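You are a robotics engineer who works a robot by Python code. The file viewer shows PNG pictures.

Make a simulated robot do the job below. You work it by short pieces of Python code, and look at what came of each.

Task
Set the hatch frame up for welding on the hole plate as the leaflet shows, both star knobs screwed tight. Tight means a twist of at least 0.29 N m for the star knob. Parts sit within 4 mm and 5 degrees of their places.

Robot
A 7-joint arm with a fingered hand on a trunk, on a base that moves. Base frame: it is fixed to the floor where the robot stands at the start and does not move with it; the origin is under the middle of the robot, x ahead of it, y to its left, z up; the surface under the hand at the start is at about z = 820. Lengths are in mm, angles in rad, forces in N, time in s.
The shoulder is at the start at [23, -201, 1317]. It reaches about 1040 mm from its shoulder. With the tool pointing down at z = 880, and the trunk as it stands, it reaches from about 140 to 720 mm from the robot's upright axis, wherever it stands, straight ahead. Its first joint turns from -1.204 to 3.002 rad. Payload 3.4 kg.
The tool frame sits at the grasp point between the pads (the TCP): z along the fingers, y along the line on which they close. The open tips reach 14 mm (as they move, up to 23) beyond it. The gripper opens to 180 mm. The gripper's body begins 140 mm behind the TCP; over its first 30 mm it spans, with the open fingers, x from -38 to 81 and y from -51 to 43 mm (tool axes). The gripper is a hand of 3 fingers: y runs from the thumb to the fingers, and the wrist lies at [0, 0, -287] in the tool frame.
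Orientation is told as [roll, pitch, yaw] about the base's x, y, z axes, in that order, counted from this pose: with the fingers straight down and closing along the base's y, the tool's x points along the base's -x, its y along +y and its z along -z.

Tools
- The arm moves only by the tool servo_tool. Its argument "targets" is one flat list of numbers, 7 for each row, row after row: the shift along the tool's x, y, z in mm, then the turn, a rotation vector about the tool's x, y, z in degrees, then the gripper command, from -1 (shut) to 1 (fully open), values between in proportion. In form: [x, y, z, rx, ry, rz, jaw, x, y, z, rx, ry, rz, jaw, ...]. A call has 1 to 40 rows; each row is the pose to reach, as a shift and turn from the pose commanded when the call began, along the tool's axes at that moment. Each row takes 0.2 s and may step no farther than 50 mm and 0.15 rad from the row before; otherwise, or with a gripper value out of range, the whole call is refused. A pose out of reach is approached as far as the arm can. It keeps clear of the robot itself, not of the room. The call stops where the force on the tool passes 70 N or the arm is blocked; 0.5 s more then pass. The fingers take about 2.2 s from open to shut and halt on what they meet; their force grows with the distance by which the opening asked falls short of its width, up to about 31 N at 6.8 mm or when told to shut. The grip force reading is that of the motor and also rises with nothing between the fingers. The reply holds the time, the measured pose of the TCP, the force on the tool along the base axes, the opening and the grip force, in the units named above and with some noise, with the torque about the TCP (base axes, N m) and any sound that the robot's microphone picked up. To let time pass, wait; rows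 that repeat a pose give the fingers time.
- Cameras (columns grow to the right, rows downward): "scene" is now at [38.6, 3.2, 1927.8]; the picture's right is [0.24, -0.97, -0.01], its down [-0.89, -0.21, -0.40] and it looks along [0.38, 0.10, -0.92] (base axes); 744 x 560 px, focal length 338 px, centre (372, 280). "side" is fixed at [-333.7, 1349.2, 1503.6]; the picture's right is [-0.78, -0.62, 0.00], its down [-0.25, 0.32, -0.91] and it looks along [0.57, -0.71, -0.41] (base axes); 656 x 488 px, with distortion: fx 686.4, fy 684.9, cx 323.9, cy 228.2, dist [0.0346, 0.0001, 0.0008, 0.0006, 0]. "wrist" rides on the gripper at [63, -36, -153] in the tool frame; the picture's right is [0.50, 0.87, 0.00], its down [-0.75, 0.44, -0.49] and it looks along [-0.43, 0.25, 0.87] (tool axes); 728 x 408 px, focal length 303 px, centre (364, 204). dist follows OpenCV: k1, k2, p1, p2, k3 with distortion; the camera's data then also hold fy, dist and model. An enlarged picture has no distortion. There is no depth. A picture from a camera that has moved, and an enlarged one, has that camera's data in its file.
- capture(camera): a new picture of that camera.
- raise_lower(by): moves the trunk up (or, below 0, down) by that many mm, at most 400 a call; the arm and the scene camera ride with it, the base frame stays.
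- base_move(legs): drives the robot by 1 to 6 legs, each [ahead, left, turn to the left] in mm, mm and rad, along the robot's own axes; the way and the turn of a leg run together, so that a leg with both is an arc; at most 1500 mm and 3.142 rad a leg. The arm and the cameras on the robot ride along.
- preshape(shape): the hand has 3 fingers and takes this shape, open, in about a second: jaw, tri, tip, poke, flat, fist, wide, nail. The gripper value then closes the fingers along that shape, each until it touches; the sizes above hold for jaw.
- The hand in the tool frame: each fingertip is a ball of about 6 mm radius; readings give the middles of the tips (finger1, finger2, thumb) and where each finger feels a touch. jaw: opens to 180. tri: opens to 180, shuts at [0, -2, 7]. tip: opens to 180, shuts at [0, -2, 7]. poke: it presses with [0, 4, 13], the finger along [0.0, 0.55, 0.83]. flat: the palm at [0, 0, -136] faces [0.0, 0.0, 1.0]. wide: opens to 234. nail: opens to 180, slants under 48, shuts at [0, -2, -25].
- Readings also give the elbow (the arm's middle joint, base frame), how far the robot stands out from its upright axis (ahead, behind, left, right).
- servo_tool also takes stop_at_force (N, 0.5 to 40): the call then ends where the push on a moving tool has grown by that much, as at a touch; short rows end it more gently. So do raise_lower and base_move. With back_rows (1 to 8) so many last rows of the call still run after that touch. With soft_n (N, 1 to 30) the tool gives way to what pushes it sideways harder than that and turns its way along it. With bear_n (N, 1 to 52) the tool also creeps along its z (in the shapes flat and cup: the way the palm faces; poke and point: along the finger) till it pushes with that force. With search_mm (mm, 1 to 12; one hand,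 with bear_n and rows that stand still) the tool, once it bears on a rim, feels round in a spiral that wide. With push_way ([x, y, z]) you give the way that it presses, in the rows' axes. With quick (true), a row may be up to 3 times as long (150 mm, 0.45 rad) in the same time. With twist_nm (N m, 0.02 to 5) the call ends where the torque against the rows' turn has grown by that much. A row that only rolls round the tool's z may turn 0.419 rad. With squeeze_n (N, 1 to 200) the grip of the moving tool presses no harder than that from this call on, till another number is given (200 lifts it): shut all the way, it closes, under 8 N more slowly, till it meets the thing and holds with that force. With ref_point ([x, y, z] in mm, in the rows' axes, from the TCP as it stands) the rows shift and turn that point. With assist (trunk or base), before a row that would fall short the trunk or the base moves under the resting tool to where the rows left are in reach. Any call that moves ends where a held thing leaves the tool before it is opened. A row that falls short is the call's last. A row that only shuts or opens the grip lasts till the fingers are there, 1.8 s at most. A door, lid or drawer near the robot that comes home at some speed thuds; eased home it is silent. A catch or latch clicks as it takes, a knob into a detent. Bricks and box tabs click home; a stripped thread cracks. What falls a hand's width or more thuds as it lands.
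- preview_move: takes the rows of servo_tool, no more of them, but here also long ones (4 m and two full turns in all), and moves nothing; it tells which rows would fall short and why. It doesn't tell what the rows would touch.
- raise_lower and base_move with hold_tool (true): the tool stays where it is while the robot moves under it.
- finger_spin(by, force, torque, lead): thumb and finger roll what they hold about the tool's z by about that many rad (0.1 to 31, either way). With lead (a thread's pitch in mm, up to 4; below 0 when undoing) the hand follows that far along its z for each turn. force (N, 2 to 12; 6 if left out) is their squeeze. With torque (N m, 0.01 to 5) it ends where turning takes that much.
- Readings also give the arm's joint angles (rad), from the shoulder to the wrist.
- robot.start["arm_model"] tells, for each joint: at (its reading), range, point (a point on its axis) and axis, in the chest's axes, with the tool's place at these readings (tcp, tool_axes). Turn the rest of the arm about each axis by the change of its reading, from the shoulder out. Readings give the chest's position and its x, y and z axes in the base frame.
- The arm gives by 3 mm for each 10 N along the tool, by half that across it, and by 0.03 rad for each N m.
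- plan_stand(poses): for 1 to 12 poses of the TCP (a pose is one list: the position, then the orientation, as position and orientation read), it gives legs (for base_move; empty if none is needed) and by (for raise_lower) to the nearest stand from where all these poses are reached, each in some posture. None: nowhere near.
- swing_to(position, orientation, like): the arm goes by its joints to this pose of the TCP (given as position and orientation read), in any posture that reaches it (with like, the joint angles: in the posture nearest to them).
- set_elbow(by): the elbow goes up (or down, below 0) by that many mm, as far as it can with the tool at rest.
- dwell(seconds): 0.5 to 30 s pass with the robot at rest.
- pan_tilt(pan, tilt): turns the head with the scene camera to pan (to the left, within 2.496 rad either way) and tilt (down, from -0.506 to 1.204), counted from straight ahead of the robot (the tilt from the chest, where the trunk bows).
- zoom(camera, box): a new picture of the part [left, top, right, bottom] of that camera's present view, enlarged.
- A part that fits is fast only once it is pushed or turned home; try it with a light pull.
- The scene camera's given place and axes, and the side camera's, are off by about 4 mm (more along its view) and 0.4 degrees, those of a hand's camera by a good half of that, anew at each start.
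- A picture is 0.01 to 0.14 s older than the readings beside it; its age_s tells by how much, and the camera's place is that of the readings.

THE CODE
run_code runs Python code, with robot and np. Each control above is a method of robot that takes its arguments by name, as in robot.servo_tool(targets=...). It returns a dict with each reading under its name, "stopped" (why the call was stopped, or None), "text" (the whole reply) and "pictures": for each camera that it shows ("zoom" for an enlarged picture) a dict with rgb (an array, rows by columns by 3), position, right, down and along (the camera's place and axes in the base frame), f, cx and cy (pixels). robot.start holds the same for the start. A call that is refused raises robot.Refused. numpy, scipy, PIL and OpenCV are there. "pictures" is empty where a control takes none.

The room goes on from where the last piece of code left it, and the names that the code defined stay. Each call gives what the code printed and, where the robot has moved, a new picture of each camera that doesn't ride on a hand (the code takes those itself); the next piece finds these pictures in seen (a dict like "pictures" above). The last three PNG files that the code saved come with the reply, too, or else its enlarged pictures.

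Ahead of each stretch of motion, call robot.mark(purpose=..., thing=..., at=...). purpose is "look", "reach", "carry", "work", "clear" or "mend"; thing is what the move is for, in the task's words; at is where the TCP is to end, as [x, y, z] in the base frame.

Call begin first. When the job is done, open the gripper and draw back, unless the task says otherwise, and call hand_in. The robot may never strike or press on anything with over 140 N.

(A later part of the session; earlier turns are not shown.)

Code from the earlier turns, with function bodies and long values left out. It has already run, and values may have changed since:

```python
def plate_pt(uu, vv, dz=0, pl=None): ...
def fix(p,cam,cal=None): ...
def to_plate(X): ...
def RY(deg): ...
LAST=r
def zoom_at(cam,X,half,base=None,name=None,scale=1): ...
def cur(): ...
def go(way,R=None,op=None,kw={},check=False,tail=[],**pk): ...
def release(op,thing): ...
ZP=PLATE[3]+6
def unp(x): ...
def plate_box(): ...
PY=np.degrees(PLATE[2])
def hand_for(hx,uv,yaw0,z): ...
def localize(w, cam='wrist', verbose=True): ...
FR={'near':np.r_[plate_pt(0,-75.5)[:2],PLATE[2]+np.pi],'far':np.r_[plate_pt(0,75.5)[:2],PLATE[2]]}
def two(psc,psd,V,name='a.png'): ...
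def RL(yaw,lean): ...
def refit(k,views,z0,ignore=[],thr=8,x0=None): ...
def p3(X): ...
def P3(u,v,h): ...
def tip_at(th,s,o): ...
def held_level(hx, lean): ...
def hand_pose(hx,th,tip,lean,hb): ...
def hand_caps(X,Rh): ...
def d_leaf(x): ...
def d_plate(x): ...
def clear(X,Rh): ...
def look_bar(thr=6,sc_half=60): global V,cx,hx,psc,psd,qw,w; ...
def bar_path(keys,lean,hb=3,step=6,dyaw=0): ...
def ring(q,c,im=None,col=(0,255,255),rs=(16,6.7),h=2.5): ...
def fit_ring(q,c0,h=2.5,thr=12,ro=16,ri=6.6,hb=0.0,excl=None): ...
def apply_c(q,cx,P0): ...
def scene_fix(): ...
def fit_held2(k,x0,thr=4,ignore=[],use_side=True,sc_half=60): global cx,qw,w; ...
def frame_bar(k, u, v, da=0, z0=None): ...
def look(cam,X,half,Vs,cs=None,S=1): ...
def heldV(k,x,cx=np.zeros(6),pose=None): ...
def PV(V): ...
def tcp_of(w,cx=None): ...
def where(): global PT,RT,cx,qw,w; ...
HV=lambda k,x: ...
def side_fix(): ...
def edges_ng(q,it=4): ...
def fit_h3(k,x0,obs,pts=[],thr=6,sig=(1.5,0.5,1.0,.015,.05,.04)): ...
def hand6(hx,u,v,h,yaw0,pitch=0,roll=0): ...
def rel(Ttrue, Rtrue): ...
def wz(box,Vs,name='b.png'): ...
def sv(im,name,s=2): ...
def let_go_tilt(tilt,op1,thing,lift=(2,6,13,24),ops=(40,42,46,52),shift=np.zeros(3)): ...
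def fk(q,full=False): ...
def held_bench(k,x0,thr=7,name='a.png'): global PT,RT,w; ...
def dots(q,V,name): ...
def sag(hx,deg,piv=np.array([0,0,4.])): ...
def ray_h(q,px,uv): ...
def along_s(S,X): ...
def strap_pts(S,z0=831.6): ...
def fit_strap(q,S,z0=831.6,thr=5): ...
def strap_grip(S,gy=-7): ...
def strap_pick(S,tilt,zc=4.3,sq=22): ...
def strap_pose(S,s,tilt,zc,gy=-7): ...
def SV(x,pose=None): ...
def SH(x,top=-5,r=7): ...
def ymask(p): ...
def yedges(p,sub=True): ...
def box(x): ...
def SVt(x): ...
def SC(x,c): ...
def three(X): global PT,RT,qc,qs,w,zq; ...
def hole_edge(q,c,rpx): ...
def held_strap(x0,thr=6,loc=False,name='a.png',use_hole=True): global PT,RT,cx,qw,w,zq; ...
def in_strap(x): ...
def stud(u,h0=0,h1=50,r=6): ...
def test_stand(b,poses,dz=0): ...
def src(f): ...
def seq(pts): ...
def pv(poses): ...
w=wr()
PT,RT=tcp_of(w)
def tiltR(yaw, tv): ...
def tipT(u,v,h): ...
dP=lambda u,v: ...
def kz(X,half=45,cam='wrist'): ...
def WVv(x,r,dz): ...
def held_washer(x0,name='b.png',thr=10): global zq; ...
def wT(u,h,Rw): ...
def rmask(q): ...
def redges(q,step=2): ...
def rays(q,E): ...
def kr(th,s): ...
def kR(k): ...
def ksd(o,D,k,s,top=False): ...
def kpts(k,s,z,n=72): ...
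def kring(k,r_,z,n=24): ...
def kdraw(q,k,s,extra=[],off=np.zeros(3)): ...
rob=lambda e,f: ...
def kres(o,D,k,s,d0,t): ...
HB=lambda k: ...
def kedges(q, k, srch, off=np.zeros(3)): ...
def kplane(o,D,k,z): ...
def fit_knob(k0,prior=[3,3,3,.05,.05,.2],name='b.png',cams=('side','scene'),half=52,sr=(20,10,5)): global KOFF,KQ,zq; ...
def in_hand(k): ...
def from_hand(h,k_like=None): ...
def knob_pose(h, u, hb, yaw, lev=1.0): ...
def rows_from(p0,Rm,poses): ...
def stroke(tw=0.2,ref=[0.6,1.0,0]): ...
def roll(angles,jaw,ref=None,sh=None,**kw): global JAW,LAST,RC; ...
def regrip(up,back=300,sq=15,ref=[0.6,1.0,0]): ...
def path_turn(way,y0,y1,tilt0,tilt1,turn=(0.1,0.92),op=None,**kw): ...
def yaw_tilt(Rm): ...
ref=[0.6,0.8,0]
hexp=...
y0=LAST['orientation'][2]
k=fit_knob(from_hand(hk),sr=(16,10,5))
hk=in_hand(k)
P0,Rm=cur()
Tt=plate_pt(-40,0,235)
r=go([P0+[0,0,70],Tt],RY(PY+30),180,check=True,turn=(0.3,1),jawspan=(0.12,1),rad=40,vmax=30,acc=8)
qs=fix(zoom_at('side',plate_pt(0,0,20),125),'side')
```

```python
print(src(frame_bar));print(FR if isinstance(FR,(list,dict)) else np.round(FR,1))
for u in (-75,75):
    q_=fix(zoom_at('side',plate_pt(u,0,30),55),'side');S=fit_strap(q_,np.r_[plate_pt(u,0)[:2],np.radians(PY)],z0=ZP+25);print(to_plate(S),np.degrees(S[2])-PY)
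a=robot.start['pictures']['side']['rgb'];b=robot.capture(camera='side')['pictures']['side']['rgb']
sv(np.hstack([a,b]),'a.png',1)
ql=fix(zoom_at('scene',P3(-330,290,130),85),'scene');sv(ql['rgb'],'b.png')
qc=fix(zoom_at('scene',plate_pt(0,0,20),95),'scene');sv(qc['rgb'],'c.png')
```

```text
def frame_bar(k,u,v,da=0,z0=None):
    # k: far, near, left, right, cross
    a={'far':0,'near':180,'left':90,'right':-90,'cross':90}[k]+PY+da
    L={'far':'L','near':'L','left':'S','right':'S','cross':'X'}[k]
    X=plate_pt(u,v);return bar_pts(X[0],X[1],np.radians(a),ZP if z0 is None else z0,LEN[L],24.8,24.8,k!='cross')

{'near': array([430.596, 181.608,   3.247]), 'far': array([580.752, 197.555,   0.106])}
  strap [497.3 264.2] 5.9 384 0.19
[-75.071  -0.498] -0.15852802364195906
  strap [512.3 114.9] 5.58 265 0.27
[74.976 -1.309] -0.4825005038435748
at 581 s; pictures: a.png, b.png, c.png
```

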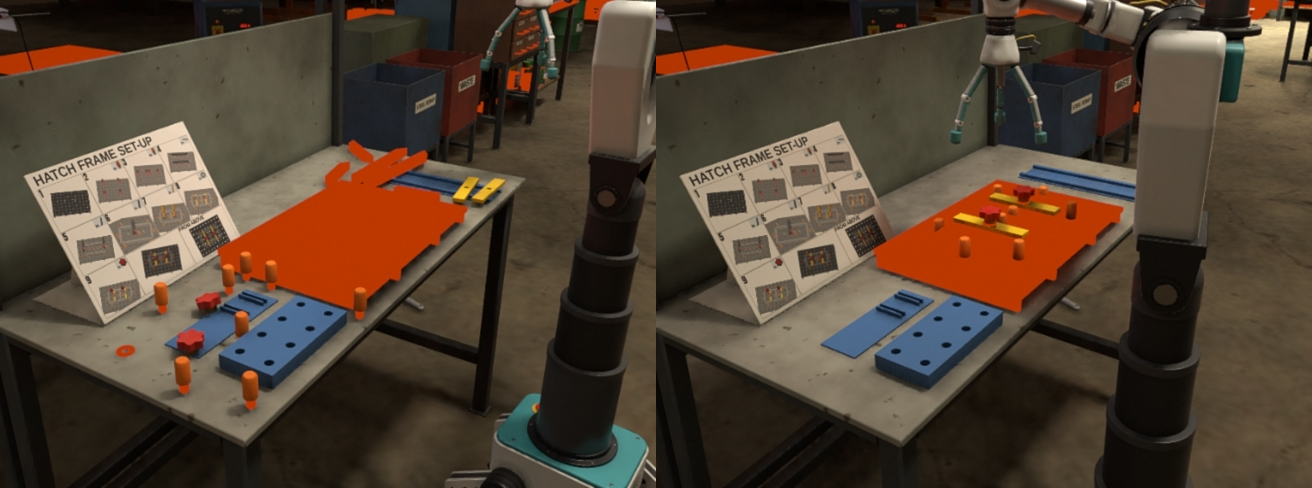

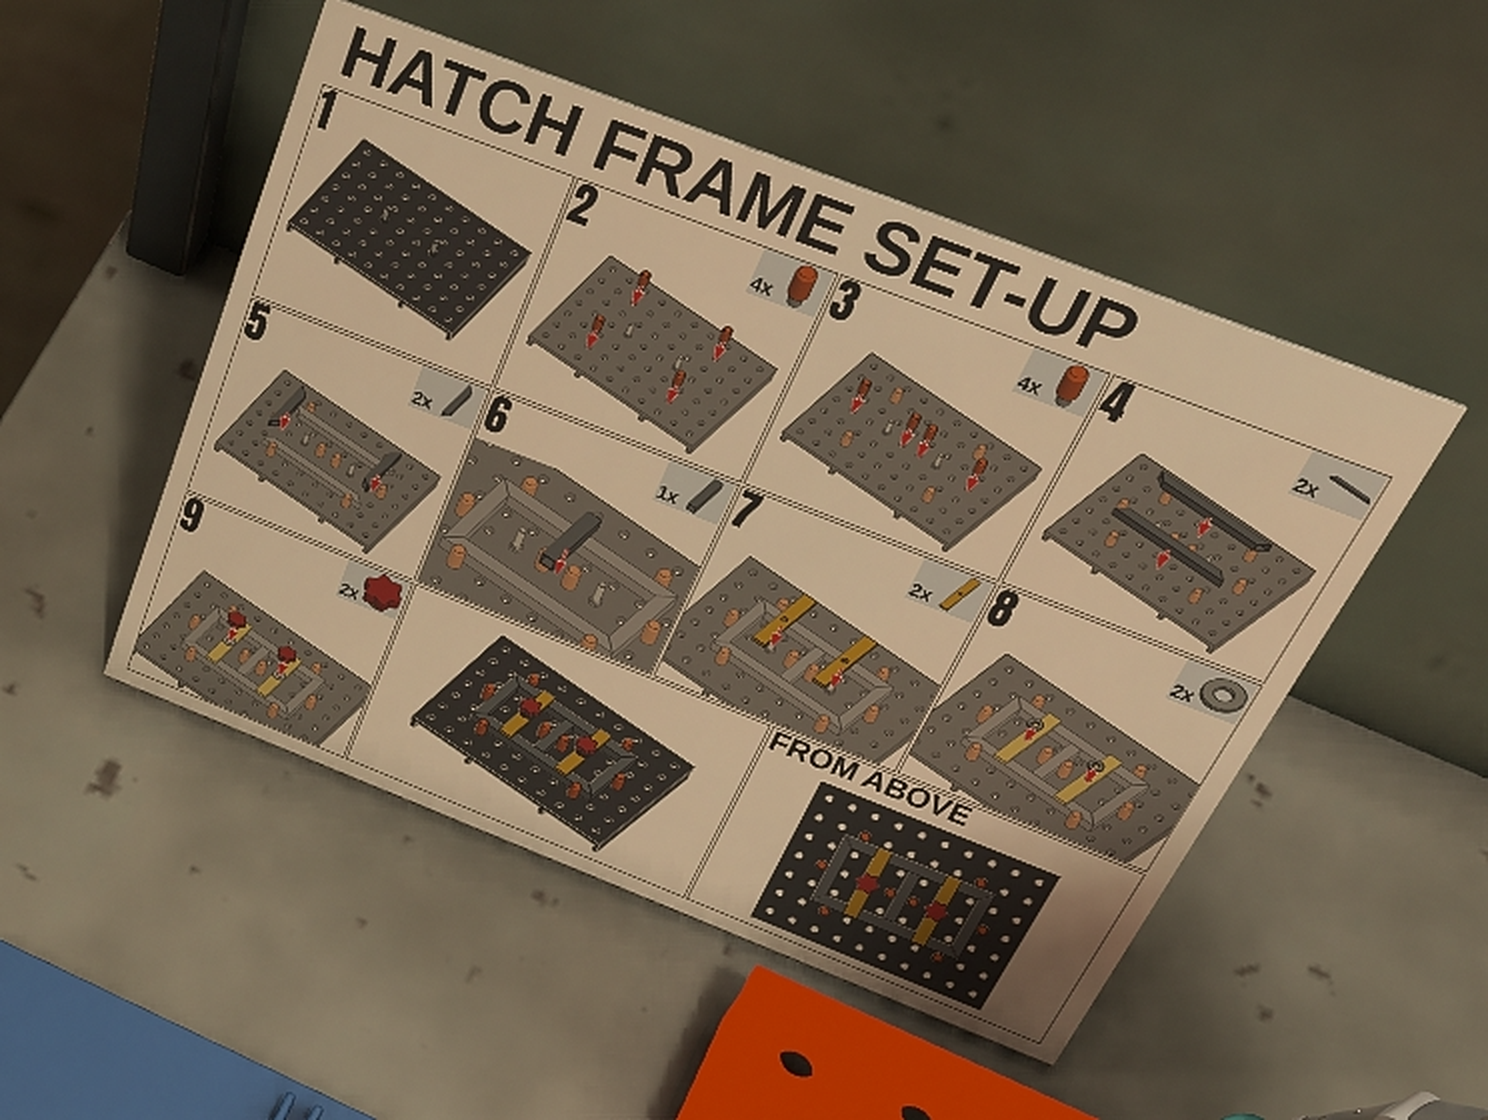

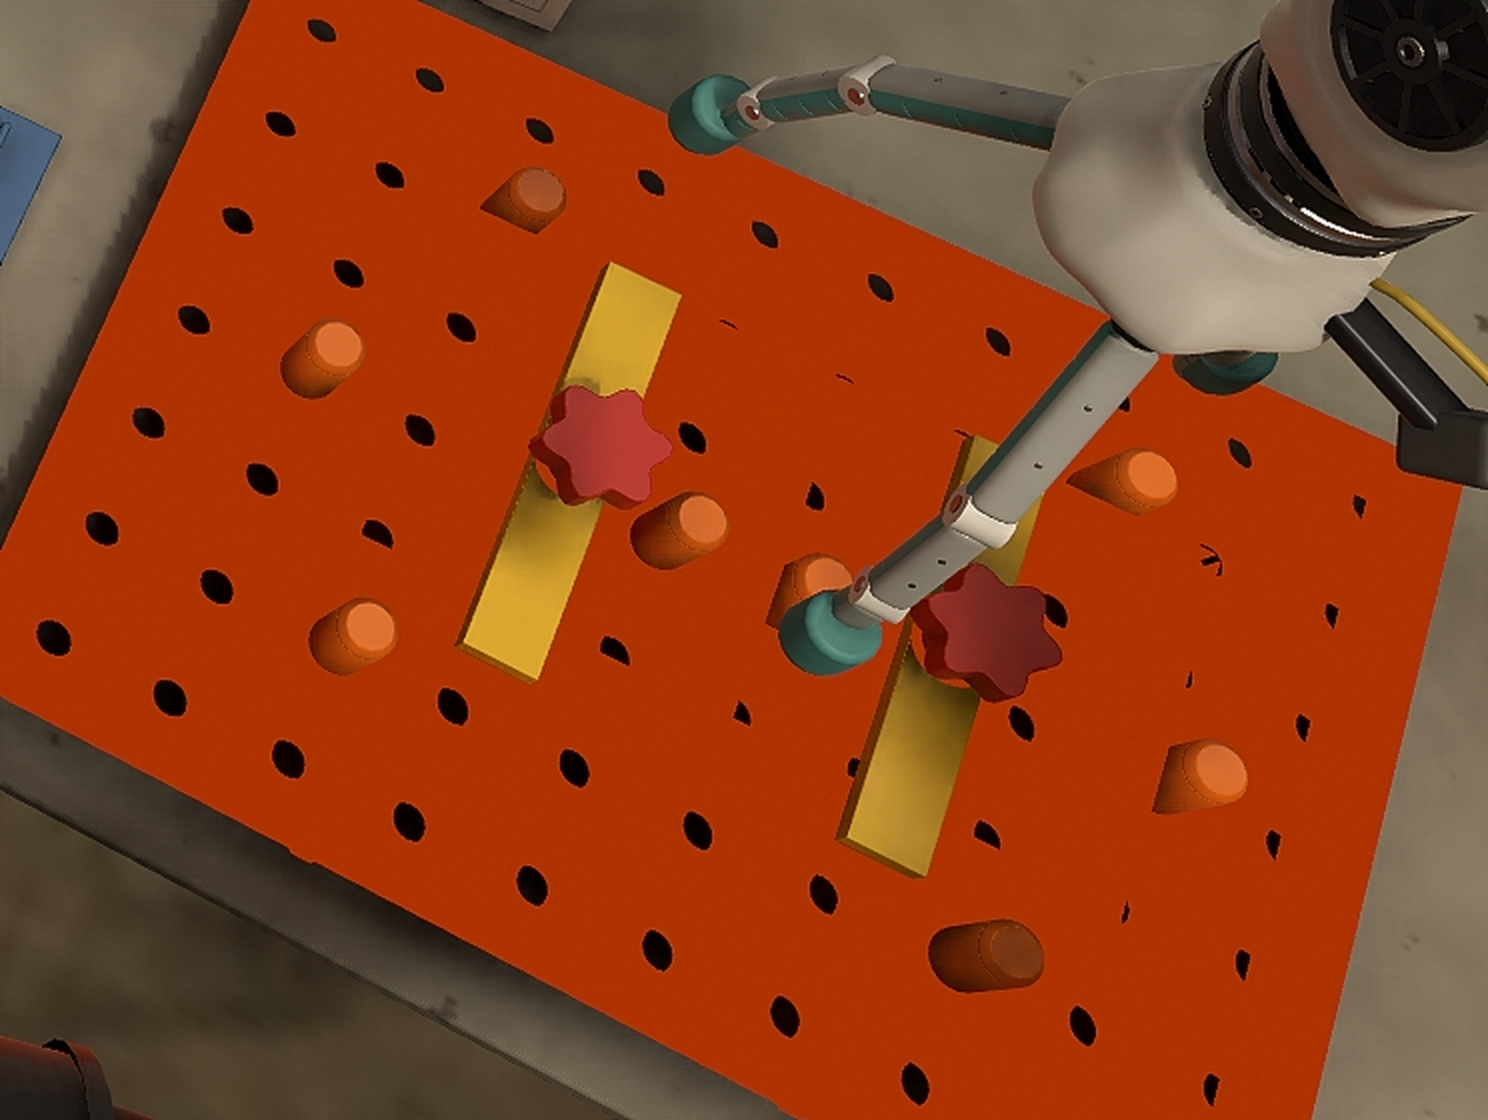

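```python
Vs=[frame_bar('far',0,75.3),frame_bar('near',0,-75.3),frame_bar('left',-150.3,0),frame_bar('right',150.3,0),frame_bar('cross',0,0)]
cs=scene_fix();q_,im=look('scene',plate_pt(0,0,20),85,Vs,cs);sv(im,'a.png')
zq=wz([200,0,520,250],Vs,name='b.png')
```

```text
at 581 s; pictures: a.png, b.png
```

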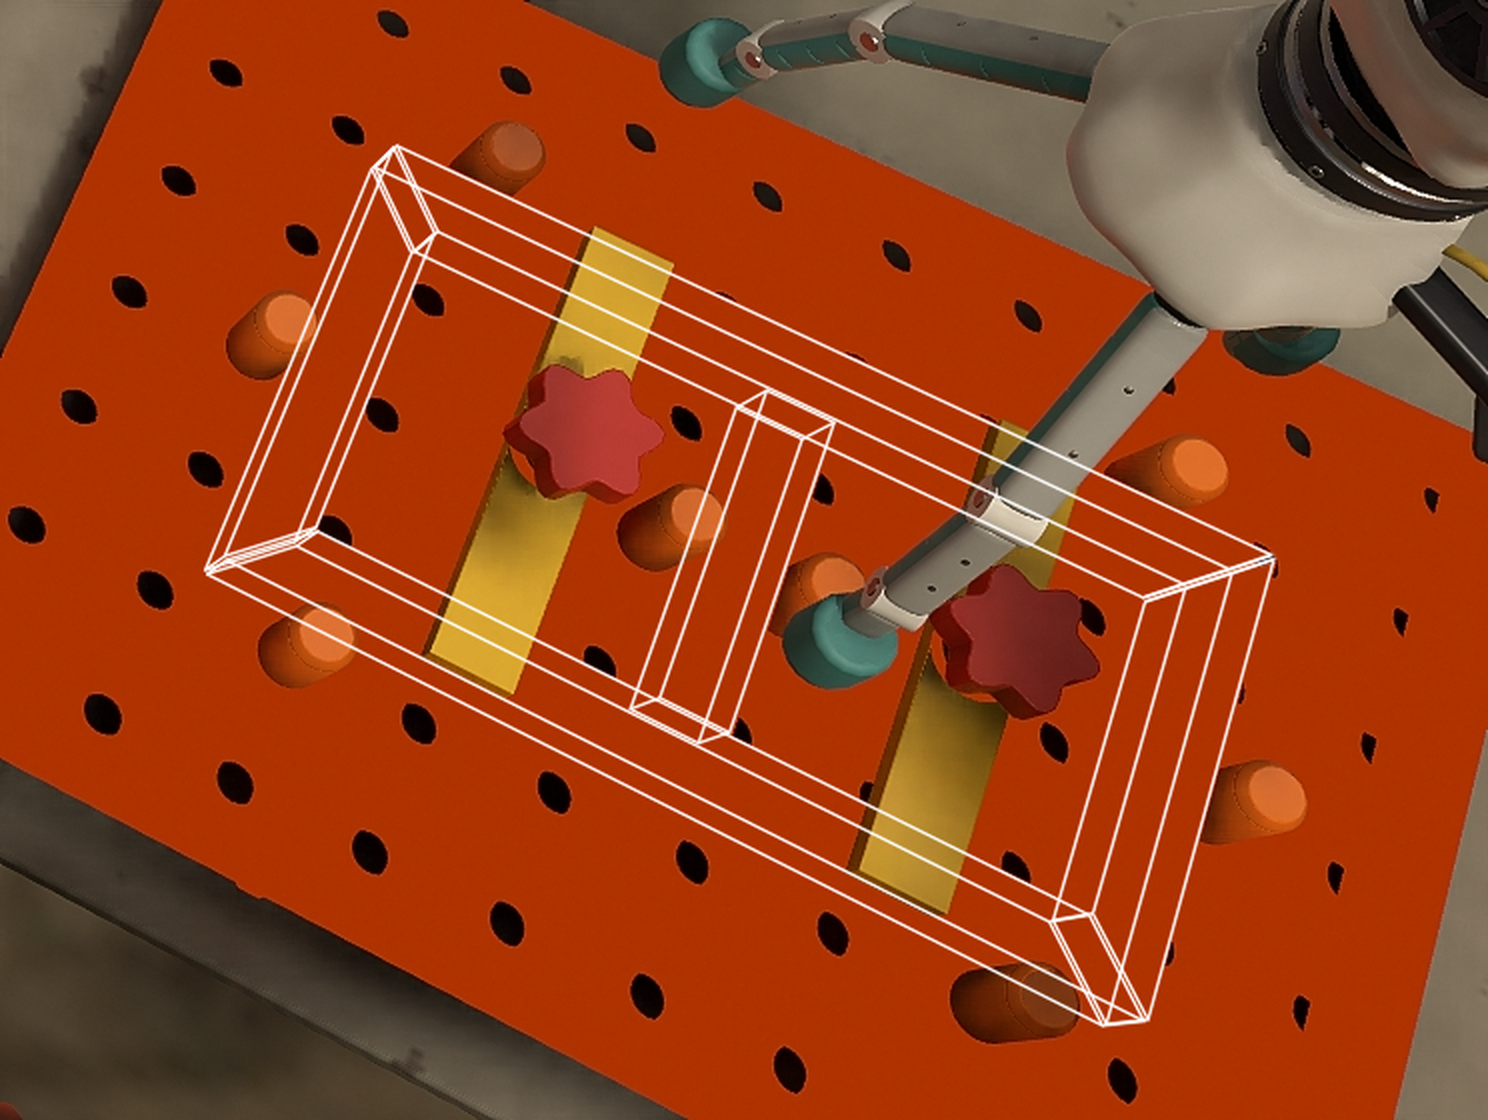

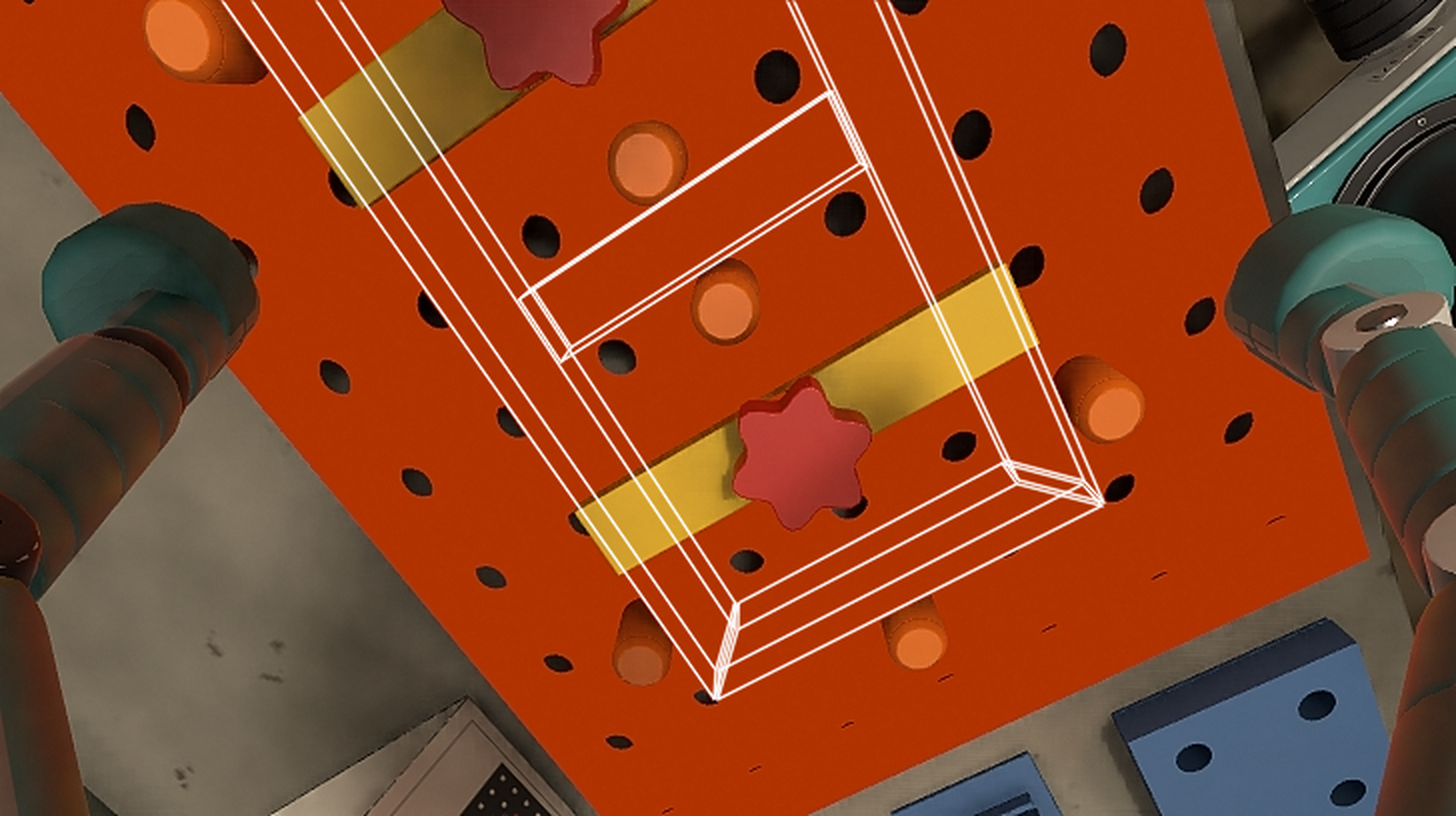

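Request:
hand_in()

```text
Handed in.
```

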